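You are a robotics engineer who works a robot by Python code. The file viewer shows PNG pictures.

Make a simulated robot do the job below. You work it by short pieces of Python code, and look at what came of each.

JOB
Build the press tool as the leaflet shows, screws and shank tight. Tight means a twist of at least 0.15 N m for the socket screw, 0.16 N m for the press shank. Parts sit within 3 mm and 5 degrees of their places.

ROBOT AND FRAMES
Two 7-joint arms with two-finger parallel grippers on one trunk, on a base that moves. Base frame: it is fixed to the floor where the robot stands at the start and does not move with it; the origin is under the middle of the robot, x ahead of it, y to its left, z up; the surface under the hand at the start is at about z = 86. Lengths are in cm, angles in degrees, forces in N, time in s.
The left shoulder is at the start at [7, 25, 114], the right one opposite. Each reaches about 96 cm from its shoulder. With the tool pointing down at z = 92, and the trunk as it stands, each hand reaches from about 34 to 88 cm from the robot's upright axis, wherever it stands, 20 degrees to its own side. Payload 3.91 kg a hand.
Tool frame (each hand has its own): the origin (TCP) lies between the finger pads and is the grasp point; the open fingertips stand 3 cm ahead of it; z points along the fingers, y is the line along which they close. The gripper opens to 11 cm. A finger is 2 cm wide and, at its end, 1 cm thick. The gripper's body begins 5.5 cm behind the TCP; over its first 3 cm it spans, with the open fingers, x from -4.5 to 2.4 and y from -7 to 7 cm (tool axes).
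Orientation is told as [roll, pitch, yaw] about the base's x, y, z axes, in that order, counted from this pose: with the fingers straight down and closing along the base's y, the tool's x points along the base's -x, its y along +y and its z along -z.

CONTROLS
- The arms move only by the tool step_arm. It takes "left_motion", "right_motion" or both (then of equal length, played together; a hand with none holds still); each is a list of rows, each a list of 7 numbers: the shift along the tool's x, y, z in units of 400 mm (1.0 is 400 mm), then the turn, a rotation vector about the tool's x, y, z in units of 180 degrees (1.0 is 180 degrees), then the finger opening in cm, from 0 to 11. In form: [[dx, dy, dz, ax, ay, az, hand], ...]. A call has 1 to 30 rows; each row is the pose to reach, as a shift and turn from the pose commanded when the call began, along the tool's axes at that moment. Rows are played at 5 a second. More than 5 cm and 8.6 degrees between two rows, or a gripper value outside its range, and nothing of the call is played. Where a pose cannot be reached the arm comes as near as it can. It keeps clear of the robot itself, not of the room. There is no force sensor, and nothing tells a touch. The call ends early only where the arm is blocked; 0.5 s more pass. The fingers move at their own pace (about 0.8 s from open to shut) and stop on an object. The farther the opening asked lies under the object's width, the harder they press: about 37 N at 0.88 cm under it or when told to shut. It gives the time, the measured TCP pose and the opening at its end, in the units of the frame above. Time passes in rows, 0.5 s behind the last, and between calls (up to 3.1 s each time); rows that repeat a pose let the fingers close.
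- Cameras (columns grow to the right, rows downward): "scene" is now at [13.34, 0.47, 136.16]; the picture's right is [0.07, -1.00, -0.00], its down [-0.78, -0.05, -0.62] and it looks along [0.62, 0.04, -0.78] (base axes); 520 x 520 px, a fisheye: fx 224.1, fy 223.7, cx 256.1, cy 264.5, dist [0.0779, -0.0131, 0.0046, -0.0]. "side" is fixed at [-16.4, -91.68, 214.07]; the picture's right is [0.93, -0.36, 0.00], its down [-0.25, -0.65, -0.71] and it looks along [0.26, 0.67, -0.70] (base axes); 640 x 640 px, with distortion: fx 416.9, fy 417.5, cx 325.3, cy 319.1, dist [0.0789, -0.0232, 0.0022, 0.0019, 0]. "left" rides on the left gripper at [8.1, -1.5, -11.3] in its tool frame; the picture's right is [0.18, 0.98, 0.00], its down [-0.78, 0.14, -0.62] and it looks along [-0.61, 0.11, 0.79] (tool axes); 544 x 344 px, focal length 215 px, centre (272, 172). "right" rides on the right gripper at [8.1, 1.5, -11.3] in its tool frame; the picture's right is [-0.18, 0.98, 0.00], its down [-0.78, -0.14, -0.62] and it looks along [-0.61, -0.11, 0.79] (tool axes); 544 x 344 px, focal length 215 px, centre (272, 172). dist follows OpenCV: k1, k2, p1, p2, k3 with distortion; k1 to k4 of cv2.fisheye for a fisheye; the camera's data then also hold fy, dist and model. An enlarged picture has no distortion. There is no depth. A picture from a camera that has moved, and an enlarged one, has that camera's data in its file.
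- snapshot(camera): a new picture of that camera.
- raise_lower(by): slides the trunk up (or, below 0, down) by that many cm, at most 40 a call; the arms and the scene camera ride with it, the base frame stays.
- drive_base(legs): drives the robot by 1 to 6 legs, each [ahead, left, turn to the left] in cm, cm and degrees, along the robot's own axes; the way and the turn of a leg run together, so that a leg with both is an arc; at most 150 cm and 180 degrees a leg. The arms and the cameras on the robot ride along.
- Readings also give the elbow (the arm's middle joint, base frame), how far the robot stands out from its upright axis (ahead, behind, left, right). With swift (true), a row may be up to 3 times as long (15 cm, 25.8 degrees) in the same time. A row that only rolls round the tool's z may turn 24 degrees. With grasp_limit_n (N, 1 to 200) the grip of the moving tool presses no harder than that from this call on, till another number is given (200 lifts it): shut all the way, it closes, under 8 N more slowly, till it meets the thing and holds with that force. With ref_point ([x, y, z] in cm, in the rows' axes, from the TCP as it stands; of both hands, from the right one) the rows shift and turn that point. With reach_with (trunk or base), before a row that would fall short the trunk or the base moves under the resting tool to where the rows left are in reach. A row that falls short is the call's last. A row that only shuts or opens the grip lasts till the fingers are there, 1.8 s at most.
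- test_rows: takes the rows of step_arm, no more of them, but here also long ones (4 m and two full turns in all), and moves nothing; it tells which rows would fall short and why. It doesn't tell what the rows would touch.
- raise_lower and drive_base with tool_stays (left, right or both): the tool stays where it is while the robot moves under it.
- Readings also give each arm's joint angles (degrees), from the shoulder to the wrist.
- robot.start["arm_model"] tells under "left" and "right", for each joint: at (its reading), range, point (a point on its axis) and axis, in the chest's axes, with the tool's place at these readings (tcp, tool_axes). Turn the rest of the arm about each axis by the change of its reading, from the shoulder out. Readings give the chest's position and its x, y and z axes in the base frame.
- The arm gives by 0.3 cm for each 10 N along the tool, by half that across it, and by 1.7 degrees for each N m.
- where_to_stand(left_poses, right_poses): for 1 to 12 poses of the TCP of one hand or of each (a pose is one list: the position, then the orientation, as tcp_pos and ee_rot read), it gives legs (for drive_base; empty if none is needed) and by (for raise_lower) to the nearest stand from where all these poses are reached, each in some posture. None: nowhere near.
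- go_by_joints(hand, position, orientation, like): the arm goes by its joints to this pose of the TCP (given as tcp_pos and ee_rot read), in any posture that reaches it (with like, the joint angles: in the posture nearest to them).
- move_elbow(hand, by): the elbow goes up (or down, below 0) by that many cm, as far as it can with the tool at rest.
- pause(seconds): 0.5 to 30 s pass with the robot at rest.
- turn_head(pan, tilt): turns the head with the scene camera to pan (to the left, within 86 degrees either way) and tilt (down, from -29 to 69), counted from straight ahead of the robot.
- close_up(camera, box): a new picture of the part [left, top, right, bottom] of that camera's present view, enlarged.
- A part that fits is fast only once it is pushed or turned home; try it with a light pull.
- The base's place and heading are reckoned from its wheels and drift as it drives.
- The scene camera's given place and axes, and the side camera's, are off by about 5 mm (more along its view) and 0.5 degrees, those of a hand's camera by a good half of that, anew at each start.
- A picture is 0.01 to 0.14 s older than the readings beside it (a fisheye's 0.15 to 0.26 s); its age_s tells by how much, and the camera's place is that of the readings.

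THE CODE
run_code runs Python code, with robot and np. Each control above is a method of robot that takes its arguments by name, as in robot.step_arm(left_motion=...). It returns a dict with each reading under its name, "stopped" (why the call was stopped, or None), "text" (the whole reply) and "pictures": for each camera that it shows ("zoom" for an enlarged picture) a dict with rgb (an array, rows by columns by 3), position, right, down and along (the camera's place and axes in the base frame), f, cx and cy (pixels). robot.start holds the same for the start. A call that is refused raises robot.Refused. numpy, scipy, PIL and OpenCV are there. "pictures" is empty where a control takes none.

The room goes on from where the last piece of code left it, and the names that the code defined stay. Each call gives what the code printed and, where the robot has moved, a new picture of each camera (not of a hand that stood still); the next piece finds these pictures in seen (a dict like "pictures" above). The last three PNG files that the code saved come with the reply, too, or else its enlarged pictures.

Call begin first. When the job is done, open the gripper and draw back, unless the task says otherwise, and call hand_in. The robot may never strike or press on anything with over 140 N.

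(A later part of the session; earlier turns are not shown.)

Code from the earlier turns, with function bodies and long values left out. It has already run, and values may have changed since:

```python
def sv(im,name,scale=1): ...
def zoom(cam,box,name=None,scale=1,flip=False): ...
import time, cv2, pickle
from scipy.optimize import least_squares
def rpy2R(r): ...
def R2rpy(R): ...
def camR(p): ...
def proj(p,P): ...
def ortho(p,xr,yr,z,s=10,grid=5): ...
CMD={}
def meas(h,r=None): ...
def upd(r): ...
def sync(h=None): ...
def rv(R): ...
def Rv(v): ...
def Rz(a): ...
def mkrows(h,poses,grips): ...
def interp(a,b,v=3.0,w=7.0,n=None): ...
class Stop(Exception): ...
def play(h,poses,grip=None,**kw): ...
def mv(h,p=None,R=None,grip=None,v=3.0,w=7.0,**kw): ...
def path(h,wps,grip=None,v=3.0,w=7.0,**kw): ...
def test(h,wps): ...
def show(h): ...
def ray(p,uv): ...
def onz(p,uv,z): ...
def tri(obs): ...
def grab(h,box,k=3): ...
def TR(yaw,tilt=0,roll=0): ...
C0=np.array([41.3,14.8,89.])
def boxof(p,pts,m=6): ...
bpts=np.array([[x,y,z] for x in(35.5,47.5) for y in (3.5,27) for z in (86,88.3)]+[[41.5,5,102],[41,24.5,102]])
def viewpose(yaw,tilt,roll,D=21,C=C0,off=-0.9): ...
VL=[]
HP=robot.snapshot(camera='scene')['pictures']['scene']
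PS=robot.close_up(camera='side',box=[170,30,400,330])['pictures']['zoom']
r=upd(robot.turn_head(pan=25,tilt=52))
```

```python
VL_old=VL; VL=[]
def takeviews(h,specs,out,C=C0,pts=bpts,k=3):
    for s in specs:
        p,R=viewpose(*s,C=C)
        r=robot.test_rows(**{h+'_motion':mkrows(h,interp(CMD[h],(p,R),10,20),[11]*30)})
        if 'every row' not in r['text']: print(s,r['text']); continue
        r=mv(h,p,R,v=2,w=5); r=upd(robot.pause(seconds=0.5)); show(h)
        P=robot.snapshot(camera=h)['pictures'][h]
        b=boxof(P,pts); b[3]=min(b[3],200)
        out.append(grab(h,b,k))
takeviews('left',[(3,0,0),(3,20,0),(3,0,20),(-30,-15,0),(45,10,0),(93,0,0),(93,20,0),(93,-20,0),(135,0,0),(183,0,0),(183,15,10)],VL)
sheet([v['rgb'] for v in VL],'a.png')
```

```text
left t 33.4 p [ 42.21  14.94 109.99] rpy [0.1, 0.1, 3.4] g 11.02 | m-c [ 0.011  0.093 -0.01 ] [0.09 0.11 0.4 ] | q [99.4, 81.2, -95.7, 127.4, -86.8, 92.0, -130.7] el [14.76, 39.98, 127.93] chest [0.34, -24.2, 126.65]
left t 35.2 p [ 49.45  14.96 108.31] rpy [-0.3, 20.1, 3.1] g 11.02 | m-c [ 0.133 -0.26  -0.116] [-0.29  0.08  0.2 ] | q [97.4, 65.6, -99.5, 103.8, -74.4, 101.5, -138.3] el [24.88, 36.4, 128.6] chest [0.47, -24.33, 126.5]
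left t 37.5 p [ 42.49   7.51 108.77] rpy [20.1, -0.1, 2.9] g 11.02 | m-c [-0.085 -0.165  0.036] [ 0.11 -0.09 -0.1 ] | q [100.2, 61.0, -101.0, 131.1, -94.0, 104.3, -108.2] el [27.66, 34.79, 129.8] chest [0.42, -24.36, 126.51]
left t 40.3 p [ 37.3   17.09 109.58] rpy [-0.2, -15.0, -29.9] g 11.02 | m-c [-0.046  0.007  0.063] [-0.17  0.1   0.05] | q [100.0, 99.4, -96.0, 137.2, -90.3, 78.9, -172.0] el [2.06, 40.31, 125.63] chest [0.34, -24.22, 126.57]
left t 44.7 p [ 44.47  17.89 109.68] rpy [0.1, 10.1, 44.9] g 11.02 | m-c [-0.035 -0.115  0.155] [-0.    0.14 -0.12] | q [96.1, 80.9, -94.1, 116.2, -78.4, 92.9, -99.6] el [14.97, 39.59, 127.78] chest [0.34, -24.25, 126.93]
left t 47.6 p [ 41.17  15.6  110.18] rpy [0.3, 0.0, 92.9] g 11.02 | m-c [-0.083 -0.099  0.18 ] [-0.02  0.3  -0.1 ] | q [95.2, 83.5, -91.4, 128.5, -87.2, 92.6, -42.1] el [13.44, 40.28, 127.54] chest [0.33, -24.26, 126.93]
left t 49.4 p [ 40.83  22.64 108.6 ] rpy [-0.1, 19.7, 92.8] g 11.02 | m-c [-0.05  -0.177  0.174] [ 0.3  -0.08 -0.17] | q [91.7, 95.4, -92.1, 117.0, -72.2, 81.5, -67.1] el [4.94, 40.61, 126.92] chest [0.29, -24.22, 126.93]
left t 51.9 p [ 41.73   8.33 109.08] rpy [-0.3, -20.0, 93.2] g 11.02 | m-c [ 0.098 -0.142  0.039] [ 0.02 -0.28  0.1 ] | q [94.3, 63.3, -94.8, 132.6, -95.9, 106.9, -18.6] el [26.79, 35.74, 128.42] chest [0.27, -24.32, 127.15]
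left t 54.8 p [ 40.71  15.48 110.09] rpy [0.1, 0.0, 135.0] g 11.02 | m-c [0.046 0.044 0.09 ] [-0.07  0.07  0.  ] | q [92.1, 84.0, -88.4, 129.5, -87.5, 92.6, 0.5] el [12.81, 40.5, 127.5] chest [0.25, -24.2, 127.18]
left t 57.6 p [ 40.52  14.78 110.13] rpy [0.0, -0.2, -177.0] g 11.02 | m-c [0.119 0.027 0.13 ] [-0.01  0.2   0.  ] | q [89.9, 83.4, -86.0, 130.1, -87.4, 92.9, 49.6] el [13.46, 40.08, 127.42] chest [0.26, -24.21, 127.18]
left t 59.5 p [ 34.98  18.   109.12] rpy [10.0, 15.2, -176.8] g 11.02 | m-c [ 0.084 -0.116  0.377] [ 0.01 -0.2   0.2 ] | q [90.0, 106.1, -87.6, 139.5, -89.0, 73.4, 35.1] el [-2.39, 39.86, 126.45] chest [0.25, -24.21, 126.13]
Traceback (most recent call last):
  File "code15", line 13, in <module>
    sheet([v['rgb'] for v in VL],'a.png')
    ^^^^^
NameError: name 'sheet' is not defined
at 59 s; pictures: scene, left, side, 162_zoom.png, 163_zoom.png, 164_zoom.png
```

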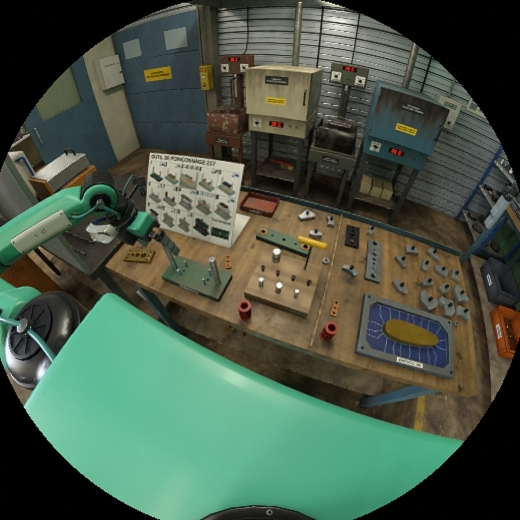

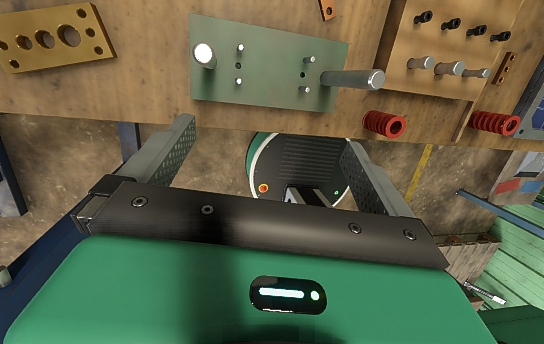

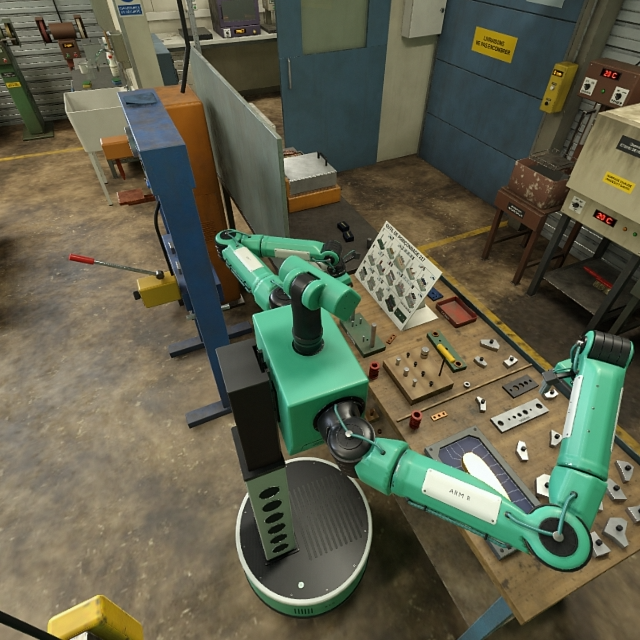

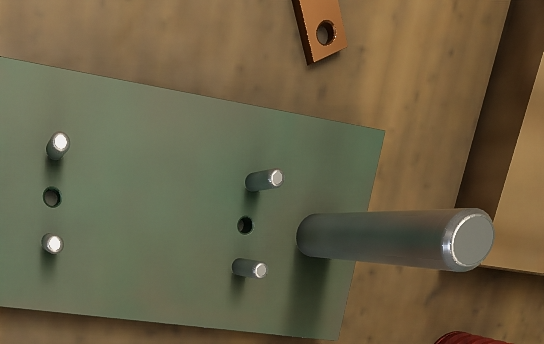

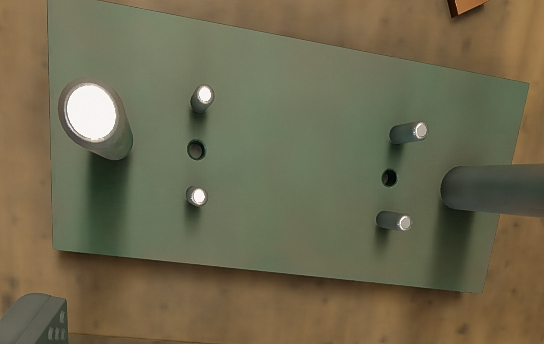

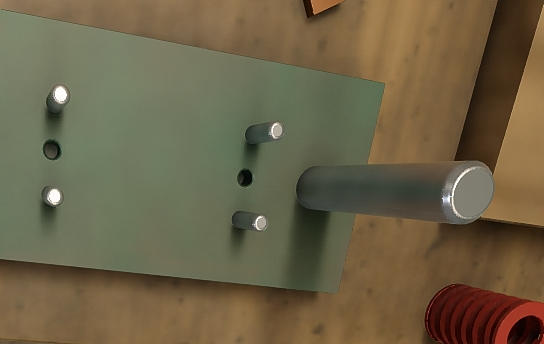

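```python
def sheet(ims,name,cols=3,w=600,h=400):
    rows=(len(ims)+cols-1)//cols; o=np.zeros((rows*h,cols*w,3),np.uint8)
    for i,im in enumerate(ims):
        s=min(w/im.shape[1],h/im.shape[0]); a=cv2.resize(im,(int(im.shape[1]*s),int(im.shape[0]*s)),interpolation=cv2.INTER_AREA if s<1 else cv2.INTER_CUBIC)
        o[i//cols*h:i//cols*h+a.shape[0],i%cols*w:i%cols*w+a.shape[1]]=a
    sv(o,name)
sv(VL[0]['rgb'],'a.png',2); sv(VL[3]['rgb'],'b.png',2); sv(VL[7]['rgb'],'c.png',2)
print([v['rgb'].shape for v in VL])
pickle.dump((VL,VL_old),open('vl.pkl','wb'))
```

```text
[(402, 672, 3), (414, 741, 3), (366, 654, 3), (489, 600, 3), (498, 543, 3), (567, 543, 3), (507, 543, 3), (576, 543, 3), (492, 633, 3), (399, 657, 3), (390, 687, 3)]
at 59 s; pictures: a.png, b.png, c.png
```

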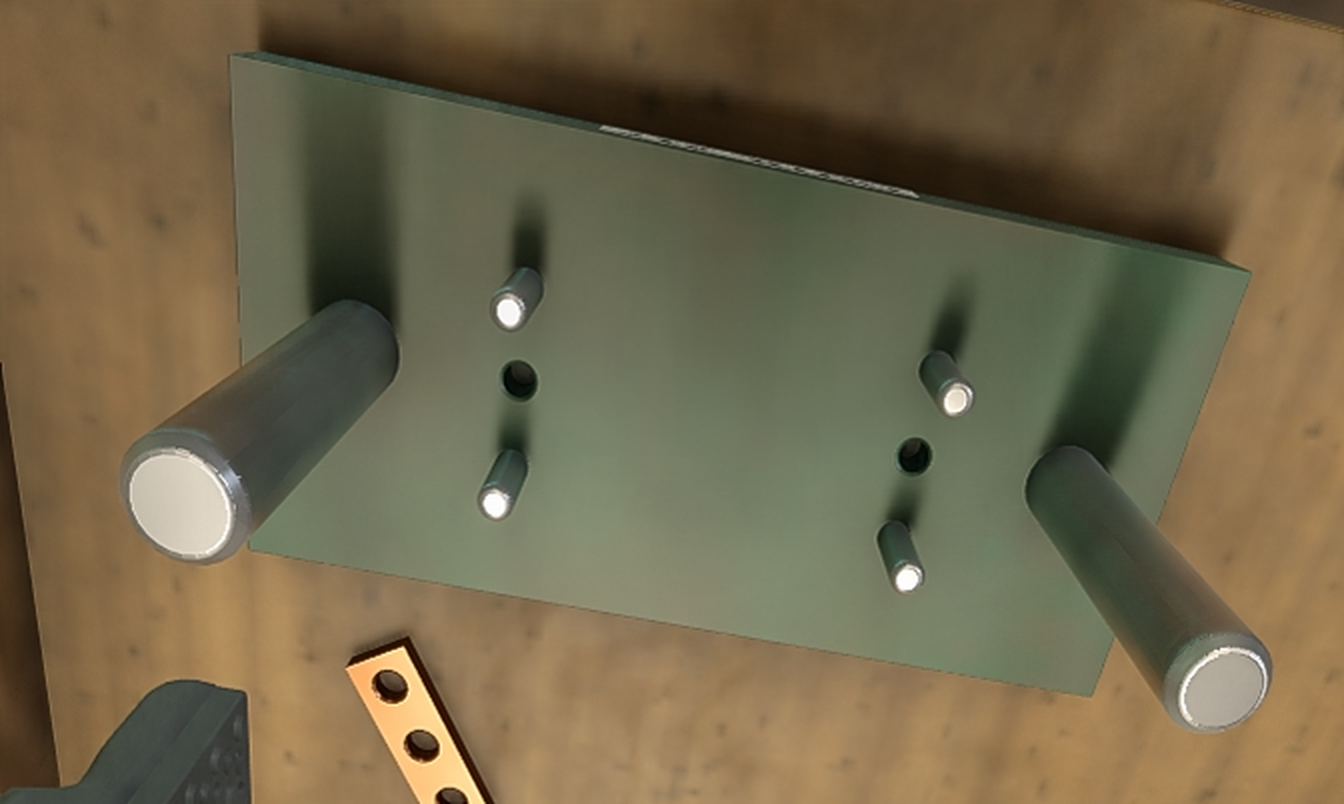

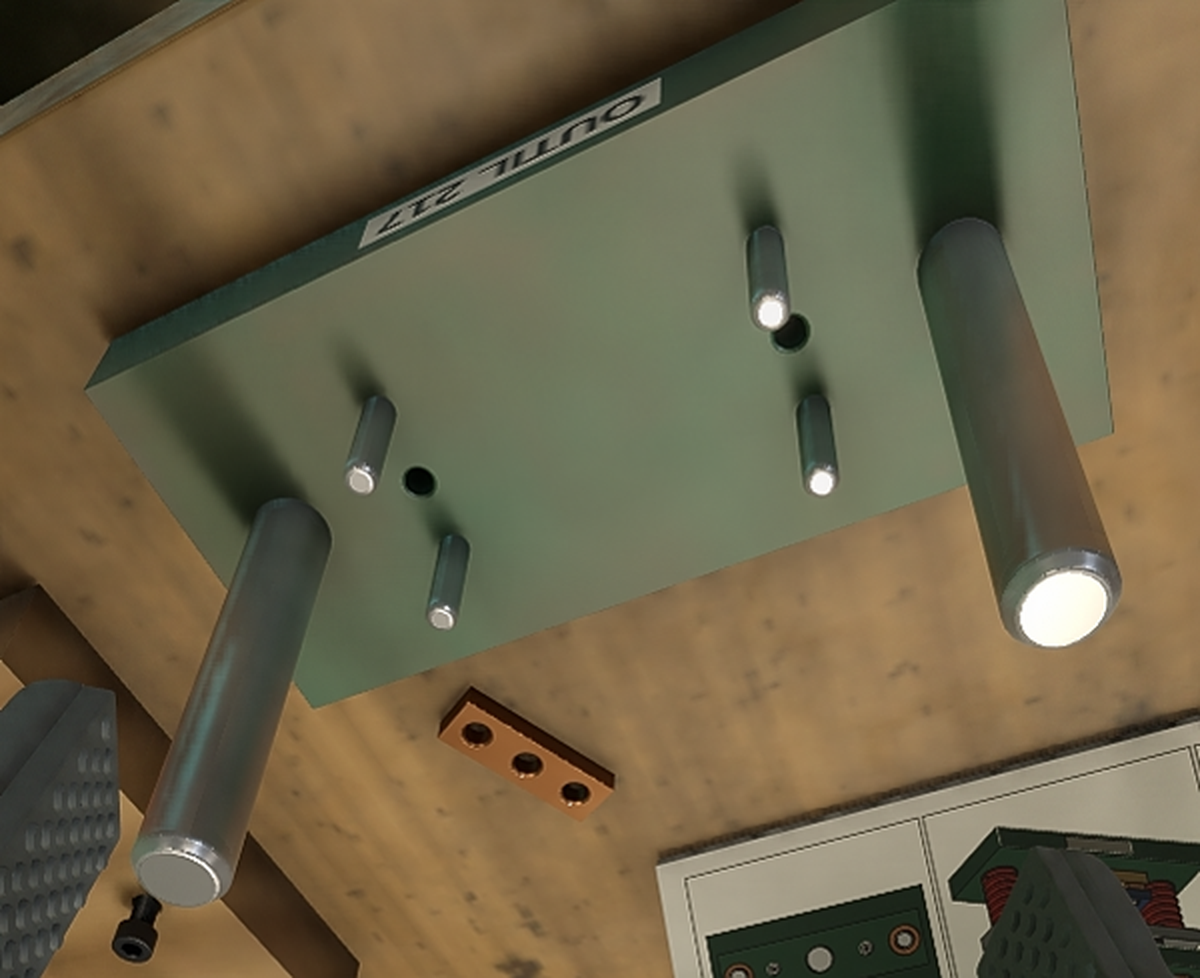

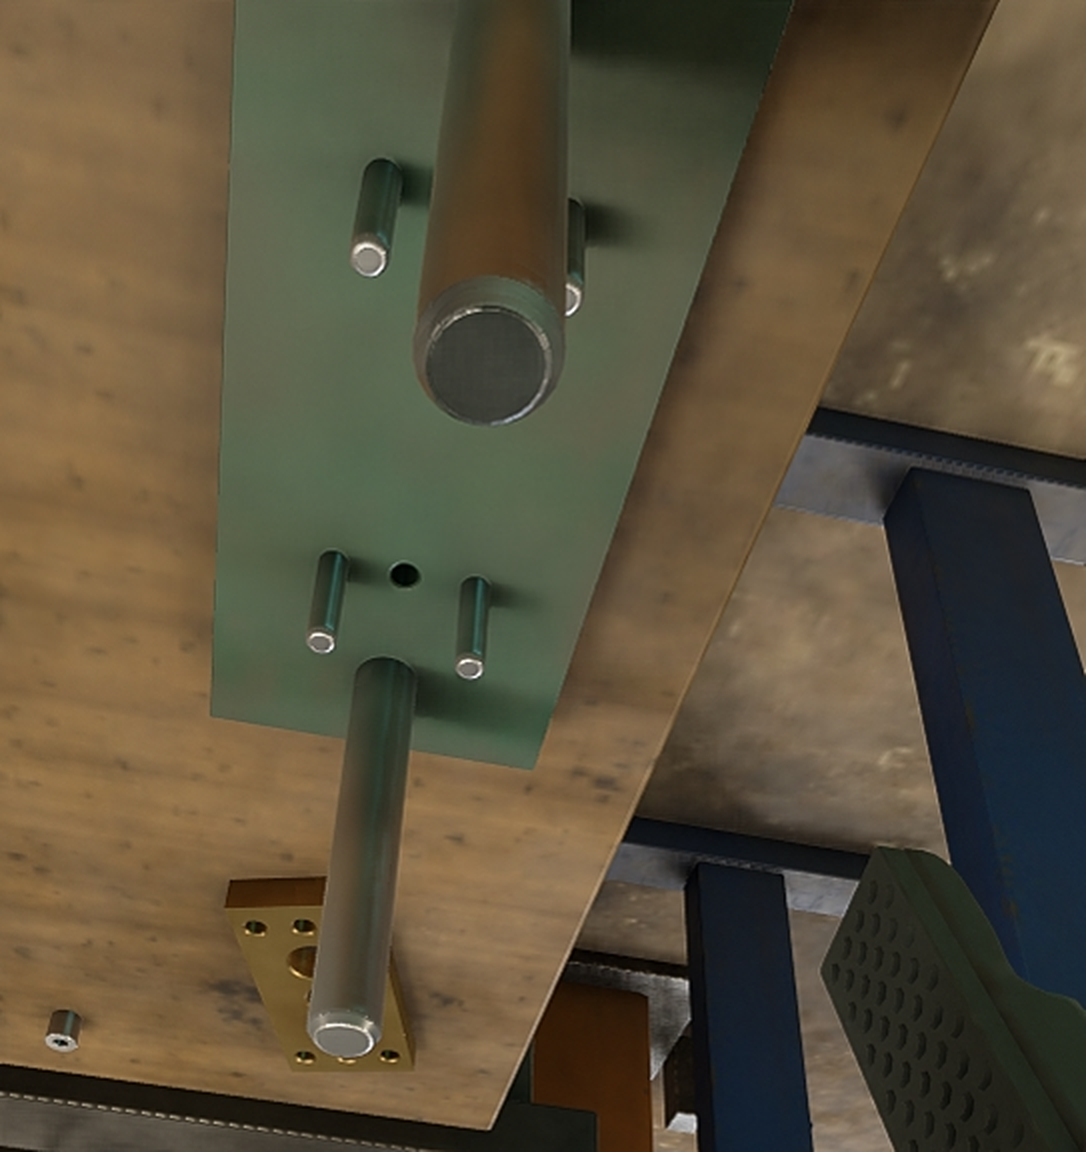

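```python
A,B,Cc=VL[0],VL[3],VL[7]
def T2(*o): 
    X,e=tri([(v,(u/2,w/2)) for v,u,w in o]); return X,e
pts={'cFR':[(A,230,55),(B,85,388)],'cBR':[(A,249,549),(B,313,708)],'cBL':[(A,1091,696),(B,1114,432),(Cc,211,716)],'cFL':[(A,1251,272),(Cc,532,769)],
'hR':[(A,519,380),(B,419,481)],'hL':[(A,914,455),(B,790,332),(Cc,405,574)],
'dFR':[(A,509,312),(B,361,480)],'dBR':[(A,494,503),(B,441,617),(Cc,369,258)],'dFL':[(A,955,399),(B,770,312),(Cc,469,668)],'dBL':[(A,907,578),(B,821,482),(Cc,320,642)],
'pR':[(A,180,502),(B,178,880),(Cc,487,367)],'pL':[(A,1224,686),(B,1063,607),(Cc,346,1040)]}
for k,o in pts.items(): print(k,*T2(*o))
```

```text
cFR [36.951  3.58  87.952] [0.016 0.016]
cBR [46.956  4.221 88.157] [0.015 0.015]
cBL [45.709 26.407 88.076] [0.01  0.035 0.039]
cFL [35.659 25.823 88.058] [0.042 0.042]
hR [41.572 10.238 88.084] [0.014 0.014]
hL [41.047 19.744 88.035] [0.032 0.038 0.057]
dFR [39.688 10.104 91.116] [0.014 0.014]
dBR [43.543 10.338 91.142] [0.029 0.054 0.082]
dFL [39.131 19.608 91.191] [0.03  0.061 0.091]
dBL [42.984 19.842 91.182] [0.033 0.055 0.087]
pR [ 41.844   6.448 100.497] [0.089 0.054 0.123]
pL [ 40.771  23.466 100.509] [0.032 0.052 0.079]
at 59 s; pictures: none, as the robot has not moved
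```

```python
from scipy.ndimage import map_coordinates, gaussian_filter
def Tm(R=None,p=None):
    T=np.eye(4)
    if R is not None: T[:3,:3]=R
    if p is not None: T[:3,3]=p
    return T
def T6(x): return Tm(Rv(x[3:6]),x[:3])
def x6(T): return np.r_[T[:3,3],rv(T[:3,:3])]
def inv(T): return Tm(T[:3,:3].T,-T[:3,:3].T@T[:3,3])
def ap(T,P): return np.asarray(P,float)@T[:3,:3].T+T[:3,3]
def TP(pr): return Tm(pr[1],pr[0])
def orth(R): u,s,vt=np.linalg.svd(R); return u@vt
# primitives -> points, tangents (object frame), c = camera place in the object frame
def samp(prims,c):
    Ps=[];Ts=[];I=[]
    for i,q in enumerate(prims):
        if q[0]=='l':
            a,b=np.array(q[1],float),np.array(q[2],float); n=q[3]; t=(np.arange(n)+0.5)/n
            P=a+np.outer(t,b-a); T=np.tile((b-a)/np.linalg.norm(b-a),(n,1))
        elif q[0]=='c':
            o=np.array(q[1],float); r=q[2]; n=q[3]; mode=q[4] if len(q)>4 else 'all'
            a0=np.arctan2(c[1]-o[1],c[0]-o[0]); t=(np.arange(n)+0.5)/n
            a=2*np.pi*t if mode=='all' else a0+(t-0.5)*np.pi*0.9+(np.pi if mode=='far' else 0)
            P=o+r*np.stack([np.cos(a),np.sin(a),0*a],1); T=np.stack([-np.sin(a),np.cos(a),0*a],1)
        elif q[0]=='s':
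            (x,y),r,z0,z1,n=q[1:6]; d=np.hypot(c[0]-x,c[1]-y); a0=np.arctan2(c[1]-y,c[0]-x); da=np.arccos(min(r/d,1))
            z=z0+(z1-z0)*(np.arange(n)+0.5)/n
            P=np.concatenate([np.stack([np.full(n,x+r*np.cos(a0+s*da)),np.full(n,y+r*np.sin(a0+s*da)),z],1) for s in(1,-1)]); T=np.tile([0,0,1.],(2*n,1))
            if d<r*1.3: T=T*0
        Ps.append(P);Ts.append(T);I+=[i]*len(P)
    return np.concatenate(Ps),np.concatenate(Ts),np.array(I)
def hidden(P,c,occ):
    """occ: ('b',lo,hi[,T]) boxes, ('y',(x,y),r,z0,z1[,T]) upright cylinders; T maps the points' frame into the occluder's"""
    H=np.zeros(len(P),bool)
    for o in occ:
        T=o[-1] if isinstance(o[-1],np.ndarray) and o[-1].shape==(4,4) else None
        A=P if T is None else ap(T,P); e=c if T is None else ap(T,c); D=e-A
        D=np.where(abs(D)<1e-9,1e-9,D)
        if o[0]=='b':
            t1=(np.array(o[1])-A)/D; t2=(np.array(o[2])-A)/D
            lo=np.minimum(t1,t2).max(1); hi=np.maximum(t1,t2).min(1)
        else:
            A2=A[:,:2]-np.array(o[1]); a=(D[:,:2]**2).sum(1); b=(A2*D[:,:2]).sum(1); cc=(A2**2).sum(1)-o[2]**2
            ds=b*b-a*cc; s=np.sqrt(np.maximum(ds,0)); t1=(o[3]-A[:,2])/D[:,2]; t2=(o[4]-A[:,2])/D[:,2]
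            lo=np.maximum((-b-s)/a,np.minimum(t1,t2)); hi=np.minimum((-b+s)/a,np.maximum(t1,t2)); hi=np.where(ds>0,hi,-1)
        H|=(hi>np.maximum(lo,1e-4))&(lo<1)
    return H
def gripocc(g,T):
    return [('b',(-1.15,g/2-0.05,-6),(1.15,g/2+1.6,3.1),T),('b',(-1.15,-g/2-1.6,-6),(1.15,-g/2+0.05,3.1),T),('b',(-4.5,-7.3,-12),(2.5,7.3,-5.3),T)]
def pj(V,Q): return np.stack([V['f']*Q[:,0]/Q[:,2]+V['cx'],V['f']*Q[:,1]/Q[:,2]+V['cy']],1)
def assoc(V,Tco,prims,occ,w,thr=4.0):
    c=inv(Tco)[:3,3]; P,T,I=samp(prims,c); Q=ap(Tco,P); uv=pj(V,Q); t=pj(V,ap(Tco,P+0.01*T))-uv
    L=np.linalg.norm(t,axis=1); t/=np.maximum(L,1e-9)[:,None]; n=np.stack([-t[:,1],t[:,0]],1)
    hh,ww=V['rgb'].shape[:2]
    ok=(Q[:,2]>1)&(L>1e-6)&(uv[:,0]>w+3)&(uv[:,0]<ww-w-3)&(uv[:,1]>w+3)&(uv[:,1]<hh-w-3)&~hidden(P,c,occ)
    if 'sm' not in V: V['sm']=cv2.GaussianBlur(np.sqrt(V['rgb'].astype(np.float32)+8)*20,(0,0),0.7)
    s=np.arange(-w-1,w+1.01,0.5); ks=np.flatnonzero(ok)
    if len(ks)==0: return dict(k=ks,n=n[ks],x=uv[ks],wt=np.zeros(0),I=I[ks],vis=ok)
    prof=0
    for a in(-1.5,0,1.5):
        G=(uv[ks,None]+a*t[ks,None]+s[None,:,None]*n[ks,None]-0.5).astype(np.float32)
        prof=prof+cv2.remap(V['sm'],G[...,0],G[...,1],cv2.INTER_CUBIC)/3
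    g=np.linalg.norm(prof[:,2:]-prof[:,:-2],axis=2); sm=s[1:-1]
    pk=np.zeros_like(g); pk[:,1:-1]=np.where((g[:,1:-1]>=g[:,2:])&(g[:,1:-1]>=g[:,:-2]),g[:,1:-1],0)
    j=np.argmax(pk*np.exp(-0.5*(sm/(0.7*w))**2),1); j=np.clip(j,1,len(sm)-2); ar=np.arange(len(ks))
    a,b,c_=g[ar,j-1],g[ar,j],g[ar,j+1]; d=sm[j]+0.5*np.clip(0.5*(a-c_)/np.minimum(a-2*b+c_,-1e-6),-1,1)
    good=pk[ar,j]>thr
    return dict(k=ks[good],n=n[ks][good],x=(uv[ks]+d[:,None]*n[ks])[good],wt=np.minimum(b[good]/12,1)**0.5,I=I[ks][good],vis=ok)
def eres(V,Tco,prims,A):
    P,_,_=samp(prims,inv(Tco)[:3,3]); return ((pj(V,ap(Tco,P[A['k']]))-A['x'])*A['n']).sum(1)
def rob(r,s): return np.sign(r)*np.sqrt(np.log1p((r/s)**2))*s
def overlay(V,items,scale=2,im=None):
    if im is None: im=cv2.resize(V['rgb'],None,fx=scale,fy=scale,interpolation=cv2.INTER_CUBIC)
    cols=[(255,0,0),(0,255,255),(255,255,0),(255,0,255),(0,255,0)]
    for j,(Tco,prims,occ) in enumerate(items):
        c=inv(Tco)[:3,3]; P,T,I=samp(prims,c); Q=ap(Tco,P); ok=~hidden(P,c,occ)&(Q[:,2]>1)&(abs(T).sum(1)>0)
        for u,v in pj(V,Q[ok])*scale-0.5:
            if abs(u)<1e4 and abs(v)<1e4: cv2.circle(im,(int(u*16),int(v*16)),20,cols[j%5],-1,cv2.LINE_AA,4)
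    return im
def rect(a,b,z,na=16,nb=30,x0=0,y0=0):
    return [('l',(x0-a,y0-b,z),(x0-a,y0+b,z),nb),('l',(x0+a,y0-b,z),(x0+a,y0+b,z),nb),('l',(x0-a,y0-b,z),(x0+a,y0-b,z),na),('l',(x0-a,y0+b,z),(x0+a,y0+b,z),na)]
BP=dict(a=5.03,b=11.12,dx=1.925,dy=4.76,dr=0.3,dh=3.1,dtr=0.19,hr=0.35,py=8.53,rR=1.0,rL=0.9,ph=12.45,tR=0.76,tL=0.68)
def basemodel(m):
    pr=rect(m['a'],m['b'],0,20,40); oc=[]
    for sy in(-1,1):
        pr.append(('c',(0,sy*m['dy'],0),m['hr'],16))
        for sx in(-1,1):
            xy=(sx*m['dx'],sy*m['dy'])
            pr+=[('s',xy,m['dr'],0.1,m['dh']-0.3,6),('c',(*xy,m['dh']),m['dtr'],10),('c',(*xy,0),m['dr'],6,'near')]
            oc.append(('y',xy,m['dr']-0.02,0,m['dh']-0.1))
        r=m['rL'] if sy>0 else m['rR']; xy=(0,sy*m['py'])
        pr+=[('s',xy,r,0.2,m['ph']-0.6,16),('c',(*xy,m['ph']),m['tL'] if sy>0 else m['tR'],20),('c',(*xy,0),r,10,'near')]
        oc.append(('y',xy,r-0.02,0,m['ph']-0.3))
    return pr,oc
HE0={'left':np.mean([inv(TP(v['meas']))@Tm(orth(v['R0']),v['pos0']) for v in VL],0)}
HE0['left'][:3,:3]=orth(HE0['left'][:3,:3]); print(HE0['left'])
print(np.array([x6(inv(HE0['left'])@inv(TP(v['meas']))@Tm(orth(v['R0']),v['pos0'])) for v in VL]))
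TB=Tm(Rz(3.35),[41.31,15.0,88.07])
def fitcam(V,Tco,prims,occ,ws=(14,8,4,2.5),prior=(0.5,0.5),Ttc=None):
    T0=Tco
    x=np.zeros(6)
    for w in ws:
        T=T6(x)@T0
        oc=occ+(gripocc(V['g'],Ttc@T) if Ttc is not None else [])
        A=assoc(V,T,prims,oc,w)
        f=lambda x: np.r_[rob(eres(V,T6(x)@T0,prims,A),max(w/5,0.5))*A['wt'],x[:3]/prior[0],x[3:]/prior[1]]
        x=least_squares(f,x,x_scale=[1,1,1,2,2,2]).x
    r=eres(V,T6(x)@T0,prims,A)
    return T6(x)@T0,np.median(abs(r)),len(r),x
pr,oc=basemodel(BP)
for v in VL:
    v['Tco'],e,n,x=fitcam(v,inv(TP(v['meas'])@HE0['left'])@TB,pr,oc,Ttc=HE0['left']); print(round(e,2),n,x)
sheet([overlay(v,[(v['Tco'],pr,oc)],1) for v in VL],'a.png',4,500,440)
```

```text
[[  0.178  -0.776  -0.605   8.051]
 [  0.984   0.14    0.11   -1.459]
 [ -0.001  -0.615   0.789 -11.276]
 [  0.      0.      0.      1.   ]]
[[-0.008 -0.049  0.06   0.05  -0.161  0.104]
 [ 0.008  0.015 -0.033 -0.141  0.052  0.092]
 [ 0.165  0.043 -0.005  0.093  0.058  0.005]
 [-0.031 -0.167 -0.097 -0.015  0.033 -0.015]
 [ 0.098  0.152  0.131  0.052  0.005 -0.06 ]
 [-0.066  0.104  0.066 -0.011 -0.126 -0.175]
 [-0.04   0.026 -0.033  0.097  0.018 -0.014]
 [-0.134 -0.019  0.06  -0.089  0.019 -0.037]
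 [ 0.114  0.003 -0.056 -0.05   0.036 -0.032]
 [-0.009 -0.001 -0.08   0.068  0.075  0.056]
 [-0.098 -0.105 -0.012 -0.054 -0.008  0.075]]
0.53 375 [-0.084 -0.025 -0.092 -0.211  0.288  0.004]
0.48 371 [-0.115 -0.129 -0.14  -0.156  0.059 -0.216]
0.37 373 [-0.037 -0.061 -0.118 -0.156  0.096  0.033]
0.46 365 [-0.201  0.121  0.053 -0.133  0.296  0.024]
0.39 325 [-0.216 -0.159 -0.248 -0.112  0.246  0.037]
0.39 304 [-0.034 -0.073 -0.329 -0.075  0.315  0.266]
0.48 296 [ 0.001 -0.527 -0.356 -0.503  0.242  0.063]
0.35 308 [-0.125  0.004 -0.202 -0.058  0.24   0.219]
0.44 354 [-0.04  -0.083 -0.165 -0.015  0.258  0.114]
0.47 375 [ 0.116  0.04  -0.139 -0.033  0.167  0.011]
0.41 378 [ 0.383 -0.109 -0.106 -0.04   0.154 -0.152]
at 59 s; pictures: a.png
```

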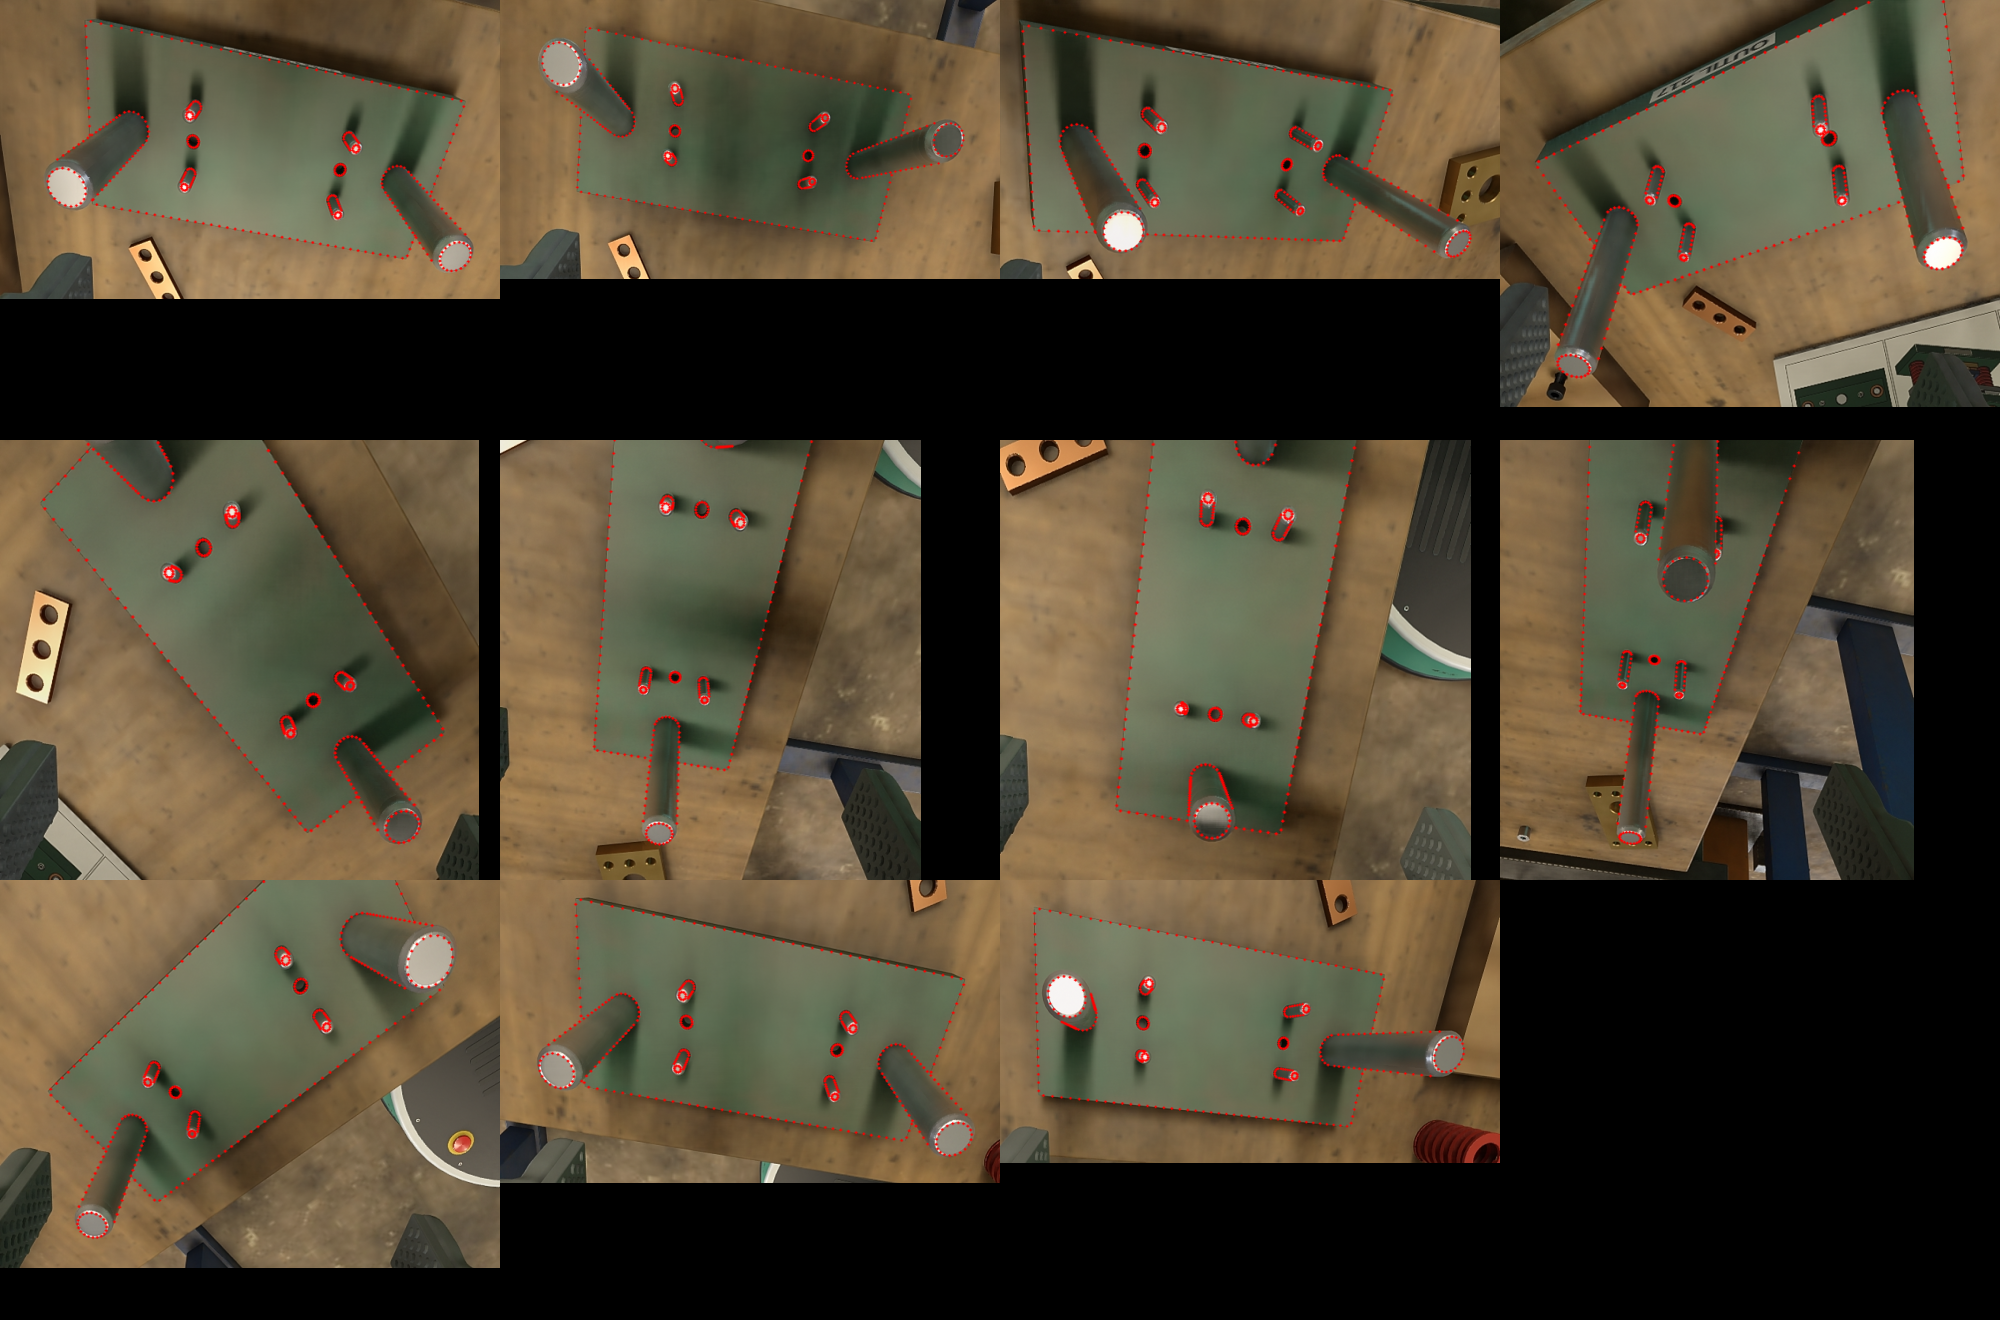

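```python
def BAshape(Vs,modelf,m,keys,fixres=None,ws=(3,2)):
    m=dict(m)
    for w in ws:
        pr,oc=modelf(m)
        As=[assoc(v,v['Tco'],pr,oc+gripocc(v['g'],HE0[v['h']]@v['Tco']),w) for v in Vs]
        nk=len(keys)
        def f(x):
            mm=dict(m); mm.update({k:m[k]+x[i] for i,k in enumerate(keys)}); pr,_=modelf(mm)
            return np.concatenate([rob(eres(v,T6(x[nk+6*i:nk+6*i+6])@v['Tco'],pr,A),0.4)*A['wt'] for i,(v,A) in enumerate(zip(Vs,As))])
        from scipy.sparse import lil_matrix
        N=[len(A['k']) for A in As]; J=lil_matrix((sum(N),nk+6*len(Vs)),dtype=int); J[:,:nk]=1; o=0
        for i,n in enumerate(N): J[o:o+n,nk+6*i:nk+6*i+6]=1; o+=n
        s=least_squares(f,np.zeros(nk+6*len(Vs)),jac_sparsity=J,x_scale='jac',max_nfev=40,tr_options=dict(atol=1e-9,btol=1e-9,maxiter=2000)); x=s.x
        m.update({k:m[k]+x[i] for i,k in enumerate(keys)})
        for i,v in enumerate(Vs): v['Tco']=T6(x[nk+6*i:nk+6*i+6])@v['Tco']
        print('med',np.median(abs(s.fun)),{k:round(float(m[k]),3) for k in m})
    return m
t=time.time()
BP['py']=8.5
BP=BAshape(VL,basemodel,BP,[k for k in BP if k!='py'],ws=(4,2.5,2)); print(time.time()-t)
def handeye(Vs,src,h,TB0):
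    def f(x,raw=False):
        o=[]
        for v in Vs:
            Tco=v['Tco'].copy(); Tco[:3,3]*=1+x[12]/100
            Tt=T6(x[6:12]*[0,0,0,0,0,0])@(Tm(Rv(x[9:12])@TB0[:3,:3],TB0[:3,3]+x[6:9]))@inv(Tco)@inv(HE0[h]@T6(x[:6]))
            S_=src(v); o.append(np.r_[Tt[:3,3]-S_[:3,3],rv(Tt[:3,:3]@S_[:3,:3].T)])
        o=np.array(o)
        return o if raw else np.r_[(o/0.08).ravel(),x[:3]/0.3,x[3:6]/0.3,x[9:11]/0.1]
    x=least_squares(f,np.zeros(13)).x; o=f(x,True); print('HE',x[:6],'TB',x[6:12],'scale%',x[12]); print('std',o.std(0)); return x,o
x1,o1=handeye(VL,lambda v:TP(v['meas']),'left',TB)
x2,o2=handeye(VL,lambda v:Tm(orth(v['R0']),v['pos0'])@inv(HE0['left']),'left',TB)
x3,o3=handeye(VL,lambda v:TP(v['cmd']),'left',TB)
print(o1);print(o2);print(o3)
```

```text
med 0.21537307762778798 {'a': 5.04, 'b': 11.11, 'dx': 1.924, 'dy': 4.756, 'dr': 0.396, 'dh': 3.112, 'dtr': 0.298, 'hr': 0.391, 'py': 8.5, 'rR': 1.0, 'rL': 0.9, 'ph': 12.483, 'tR': 0.761, 'tL': 0.679}
med 0.18109448536258455 {'a': 5.04, 'b': 11.11, 'dx': 1.924, 'dy': 4.759, 'dr': 0.4, 'dh': 3.118, 'dtr': 0.306, 'hr': 0.393, 'py': 8.5, 'rR': 1.001, 'rL': 0.9, 'ph': 12.493, 'tR': 0.745, 'tL': 0.677}
med 0.17551111711764672 {'a': 5.039, 'b': 11.109, 'dx': 1.924, 'dy': 4.759, 'dr': 0.401, 'dh': 3.119, 'dtr': 0.306, 'hr': 0.393, 'py': 8.5, 'rR': 1.002, 'rL': 0.9, 'ph': 12.494, 'tR': 0.738, 'tL': 0.675}
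61.00601506233215
HE [ 0.039  0.193  0.1    0.231 -0.201 -0.132] TB [ 0.054 -0.165  0.372  0.001  0.006  0.098] scale% -0.7649437819284156
std [0.034 0.061 0.05  0.087 0.078 0.094]
HE [ 0.038  0.219  0.102  0.231 -0.203 -0.145] TB [ 0.08  -0.102  0.366 -0.003 -0.018  0.108] scale% -0.7061368488906236
std [0.071 0.071 0.067 0.059 0.061 0.053]
HE [ 0.045  0.126  0.17   0.221 -0.185 -0.199] TB [ 0.045 -0.102  0.396  0.002 -0.039  0.118] scale% -1.4355613514191834
std [0.063 0.067 0.109 0.086 0.15  0.126]
[[-0.006 -0.096 -0.    -0.129  0.025 -0.12 ]
 [-0.054  0.01   0.026  0.181 -0.011 -0.151]
 [ 0.059  0.047  0.091 -0.04   0.074  0.019]
 [-0.012 -0.056  0.006  0.1    0.072  0.072]
 [-0.048  0.051 -0.027  0.01  -0.037  0.014]
 [ 0.032  0.029 -0.118  0.034 -0.188  0.096]
 [-0.008  0.087 -0.011 -0.09  -0.093  0.036]
 [ 0.009 -0.037  0.052  0.004 -0.011  0.132]
 [-0.03  -0.081  0.003  0.044  0.036  0.051]
 [ 0.04  -0.033 -0.034 -0.1    0.048 -0.005]
 [ 0.017  0.079  0.013  0.002  0.085 -0.154]]
[[-0.013  0.011  0.084 -0.05  -0.03   0.061]
 [-0.09   0.044 -0.01   0.076  0.084 -0.074]
 [ 0.081 -0.055  0.012 -0.062 -0.029 -0.043]
 [ 0.155 -0.018  0.067  0.104  0.059  0.039]
 [-0.07  -0.112  0.024  0.065 -0.063 -0.044]
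 [-0.015 -0.076 -0.132 -0.031 -0.003  0.036]
 [-0.026  0.13  -0.035  0.001 -0.103  0.01 ]
 [-0.084 -0.078  0.065 -0.091 -0.021  0.095]
 [ 0.059  0.081 -0.052  0.012 -0.029  0.004]
 [ 0.017  0.032 -0.087 -0.038  0.11  -0.007]
 [-0.014  0.042  0.063  0.022  0.025 -0.073]]
[[ 0.036  0.064 -0.112 -0.009  0.103  0.237]
 [ 0.065 -0.181 -0.197 -0.103  0.045  0.004]
 [ 0.007 -0.008  0.033  0.09  -0.029 -0.115]
 [-0.008 -0.03  -0.018 -0.023  0.116  0.086]
 [-0.086  0.025  0.019  0.01   0.08  -0.15 ]
 [-0.081  0.049 -0.041  0.003  0.092 -0.046]
 [-0.087 -0.016  0.048  0.201 -0.214 -0.178]
 [ 0.077 -0.02   0.015  0.003 -0.292  0.199]
 [-0.05   0.064 -0.011 -0.054  0.069  0.008]
 [ 0.075  0.053 -0.007 -0.135  0.187 -0.048]
 [ 0.052 -0.     0.271  0.006 -0.186  0.001]]
at 59 s; pictures: none, as the robot has not moved
```

```python
def look(h,pts,k=3,m=8,vmax=215):
    P=robot.snapshot(camera=h)['pictures'][h]
    b=boxof(P,pts,m); b[3]=min(b[3],vmax)
    return grab(h,b,k)
def settle(): return upd(robot.pause(seconds=0.5))
mv('left',[42,15,113],TR(135),v=2,w=5)
mv('left',[42,15,113],TR(93),v=2,w=5)
n0=len(VL)
for p,R in [([42,15,128],TR(93)),([52,15,122],TR(93)),([36,18,124],TR(93)),([46,15,124],TR(45)),([44,15,130],TR(3)),([44,0,118],TR(3)),([44,30,118],TR(3)),([44,30,109],TR(3)),([44,0,110],TR(3)),([40,15,107],TR(3)),([36,15,118],TR(3))]:
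    r=robot.test_rows(left_motion=mkrows('left',interp(CMD['left'],(np.array(p,float),R),10,20),[11]*30))
    if 'every row' not in r['text']: print(p,r['text']); continue
    mv('left',p,R,v=2,w=5); settle(); show('left')
    VL.append(look('left',bpts,3 if p[2]<115 else 4))
pr,oc=basemodel(BP)
for v in VL[n0:]:
    v['Tco'],e,n,x=fitcam(v,inv(TP(v['meas'])@HE0['left'])@TB,pr,oc,Ttc=HE0['left'],ws=(14,8,4,2.5,2),prior=(1,1)); print(round(e,2),n,x)
x1,o1=handeye(VL,lambda v:TP(v['meas']),'left',TB)
x2,o2=handeye(VL,lambda v:Tm(orth(v['R0']),v['pos0'])@inv(HE0['left']),'left',TB)
x3,o3=handeye(VL,lambda v:TP(v['cmd']),'left',TB)
print(np.c_[o1,o2[:,:3],o3[:,:3]])
sheet([overlay(v,[(v['Tco'],pr,oc)],1) for v in VL[n0:]],'a.png',4,400,330)
```

```text
left t 66.7 p [ 41.96  14.66 127.93] rpy [0.0, -0.3, 93.1] g 11.02 | m-c [-0.04 -0.34 -0.07] [0.3  0.02 0.1 ] | q [108.8, 74.2, -75.7, 118.6, -68.8, 115.4, -37.3] el [18.58, 38.65, 130.69] chest [0.41, -24.15, 126.1]
left t 69.0 p [ 52.03  14.81 122.04] rpy [0.0, -0.3, 93.1] g 11.02 | m-c [ 0.03 -0.19  0.04] [0.3  0.02 0.1 ] | q [100.3, 66.9, -80.0, 107.1, -80.5, 107.3, -45.1] el [24.28, 36.97, 129.92] chest [0.46, -24.3, 126.44]
left t 71.7 p [ 36.07  17.98 124.05] rpy [0.2, -0.1, 93.0] g 11.02 | m-c [ 0.07 -0.02  0.05] [0.09 0.2  0.  ] | q [102.7, 86.8, -72.1, 127.8, -69.5, 113.3, -41.7] el [11.02, 40.61, 128.1] chest [0.27, -24.23, 126.52]
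left t 74.7 p [ 46.08  15.04 124.13] rpy [0.1, 0.1, 45.2] g 11.02 | m-c [0.08 0.04 0.13] [-0.    0.14  0.2 ] | q [104.1, 72.4, -78.3, 115.1, -74.9, 110.7, -89.1] el [20.08, 38.46, 129.69] chest [0.34, -24.27, 125.86]
left t 77.5 p [ 44.24  15.11 130.17] rpy [-0.1, 0.1, 2.8] g 11.02 | m-c [0.24 0.11 0.17] [-0.1   0.09 -0.2 ] | q [116.0, 71.6, -82.7, 113.3, -68.3, 115.3, -130.2] el [19.62, 38.09, 132.91] chest [0.31, -24.17, 126.19]
left t 80.4 p [ 43.95  -0.14 118.08] rpy [0.0, 0.1, 2.7] g 11.02 | m-c [-0.05 -0.14  0.08] [-0.   0.1 -0.3] | q [105.1, 57.9, -88.0, 126.6, -74.8, 96.9, -107.5] el [29.03, 33.7, 132.13] chest [0.29, -24.3, 126.22]
left t 84.6 p [ 44.03  29.76 117.93] rpy [0.0, 0.0, 2.7] g 11.02 | m-c [ 0.03 -0.24 -0.07] [-0.  -0.  -0.3] | q [100.1, 88.6, -83.5, 109.0, -84.3, 105.5, -156.1] el [9.8, 40.44, 127.27] chest [0.23, -24.19, 126.31]
left t 86.6 p [ 44.18  30.   109.06] rpy [0.0, 0.1, 2.7] g 11.02 | m-c [0.18 0.   0.06] [-0.   0.1 -0.3] | q [91.3, 90.4, -88.3, 110.7, -89.0, 92.7, -157.0] el [8.57, 40.91, 126.8] chest [0.23, -24.18, 126.31]
left t 91.3 p [ 44.2   -0.05 109.94] rpy [0.0, 0.1, 2.7] g 11.02 | m-c [ 0.2  -0.05 -0.06] [-0.   0.1 -0.3] | q [92.8, 59.0, -87.9, 128.7, -86.3, 92.5, -107.5] el [29.0, 34.15, 127.51] chest [0.34, -24.32, 126.24]
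left t 94.5 p [ 40.24  15.02 107.25] rpy [0.0, 0.0, 2.7] g 11.02 | m-c [0.24 0.02 0.25] [-0.  -0.  -0.3] | q [87.5, 84.1, -87.1, 130.6, -90.0, 90.4, -130.8] el [12.91, 40.35, 125.99] chest [0.33, -24.18, 126.18]
left t 96.7 p [ 35.99  14.71 118.05] rpy [0.0, 0.0, 2.7] g 11.02 | m-c [-0.01 -0.29  0.05] [-0.  -0.  -0.3] | q [96.4, 86.6, -75.2, 134.1, -74.7, 104.7, -127.8] el [11.01, 40.65, 127.43] chest [0.3, -24.18, 126.18]
0.2 321 [-0.01  -0.284 -0.063 -0.104  0.299  0.049]
0.15 362 [-0.001 -0.254 -0.2   -0.293  0.308  0.042]
0.19 214 [-0.097 -0.548 -0.298 -0.508  0.186  0.114]
0.19 288 [-0.124 -0.072 -0.173 -0.014  0.188  0.075]
0.25 364 [-0.299 -0.035  0.129 -0.057  0.188  0.034]
0.19 361 [-0.1   -0.057 -0.05  -0.145  0.217  0.224]
0.22 311 [-0.264 -0.274  0.012 -0.27   0.019  0.02 ]
0.23 245 [-0.189 -0.216 -0.181 -0.213  0.05   0.036]
0.18 356 [-0.206 -0.107 -0.058 -0.163  0.234  0.238]
0.19 342 [-0.214  0.01  -0.115 -0.264  0.222  0.218]
0.14 373 [-0.35  -0.178 -0.028 -0.352  0.198  0.151]
HE [ 0.024  0.199  0.088  0.236 -0.147 -0.173] TB [ 0.053 -0.185  0.358 -0.006  0.025  0.121] scale% -0.7596866168172943
std [0.055 0.07  0.066 0.116 0.084 0.091]
HE [ 0.023  0.187  0.201  0.243 -0.159 -0.156] TB [ 0.079 -0.125  0.357 -0.013 -0.015  0.148] scale% -1.0430618297489955
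std [0.072 0.081 0.071 0.113 0.07  0.041]
HE [ 0.058  0.252 -0.017  0.209 -0.173 -0.209] TB [ 0.02  -0.102  0.359 -0.035 -0.054  0.185] scale% -0.6598605856584668
std [0.091 0.119 0.093 0.141 0.119 0.146]
[[ 0.003 -0.11  -0.025 -0.153  0.036 -0.163 -0.023 -0.005  0.063 -0.032  0.053 -0.119]
 [-0.05  -0.001 -0.002  0.136 -0.001 -0.184 -0.103  0.033 -0.028  0.008 -0.187 -0.192]
 [ 0.07   0.036  0.068 -0.065  0.107 -0.022  0.076 -0.068 -0.007 -0.053 -0.028  0.021]
 [-0.001 -0.076 -0.016  0.09   0.084  0.028  0.15  -0.034  0.044 -0.092 -0.021 -0.039]
 [-0.045  0.038 -0.053 -0.011 -0.042 -0.025 -0.081 -0.135  0.003 -0.128  0.001  0.018]
 [ 0.034  0.014 -0.142  0.036 -0.185  0.054 -0.017 -0.105 -0.154 -0.088  0.025 -0.048]
 [-0.009  0.068 -0.036 -0.087 -0.111  0.003 -0.034  0.097 -0.054 -0.102 -0.03   0.048]
 [ 0.014 -0.049  0.03   0.005  0.016  0.087 -0.083 -0.103  0.042  0.082 -0.052 -0.003]
 [-0.028 -0.099 -0.022  0.054  0.049  0.009  0.064  0.053 -0.074 -0.038  0.066 -0.018]
 [ 0.043 -0.054 -0.058 -0.092  0.077 -0.048  0.027  0.009 -0.109  0.082  0.091 -0.014]
 [ 0.022  0.054 -0.009  0.029  0.102 -0.191 -0.004  0.014  0.044  0.049  0.035  0.268]
 [ 0.082 -0.03   0.059  0.133  0.014 -0.07   0.078  0.007 -0.039 -0.02  -0.251 -0.077]
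 [ 0.008  0.014 -0.054 -0.051 -0.033 -0.081  0.05  -0.013 -0.048 -0.006 -0.048 -0.072]
 [-0.055  0.168  0.006 -0.272 -0.032  0.051 -0.078  0.23   0.025 -0.052  0.262 -0.024]
 [-0.01  -0.073 -0.117  0.192 -0.077  0.019 -0.019 -0.056 -0.113  0.02   0.065 -0.052]
 [-0.171  0.046  0.045  0.085 -0.138 -0.013 -0.137  0.005  0.097 -0.004  0.238  0.153]
 [ 0.01  -0.017 -0.001 -0.07  -0.082  0.119 -0.057  0.065  0.109 -0.079 -0.097  0.013]
 [ 0.004 -0.012  0.161  0.176  0.102  0.079  0.06  -0.117  0.025 -0.039 -0.161  0.01 ]
 [ 0.097 -0.076  0.049  0.155  0.039  0.072  0.057  0.065  0.066  0.217  0.01   0.019]
 [ 0.02   0.09   0.083 -0.096 -0.071  0.12   0.1    0.061  0.093  0.192  0.097 -0.051]
 [-0.06  -0.04  -0.028 -0.097  0.033  0.111  0.017  0.028 -0.045  0.135  0.045  0.133]
 [ 0.022  0.11   0.062 -0.059  0.133  0.072 -0.042 -0.029  0.059 -0.052 -0.114  0.027]]
at 97 s; pictures: scene, left, side, a.png
```

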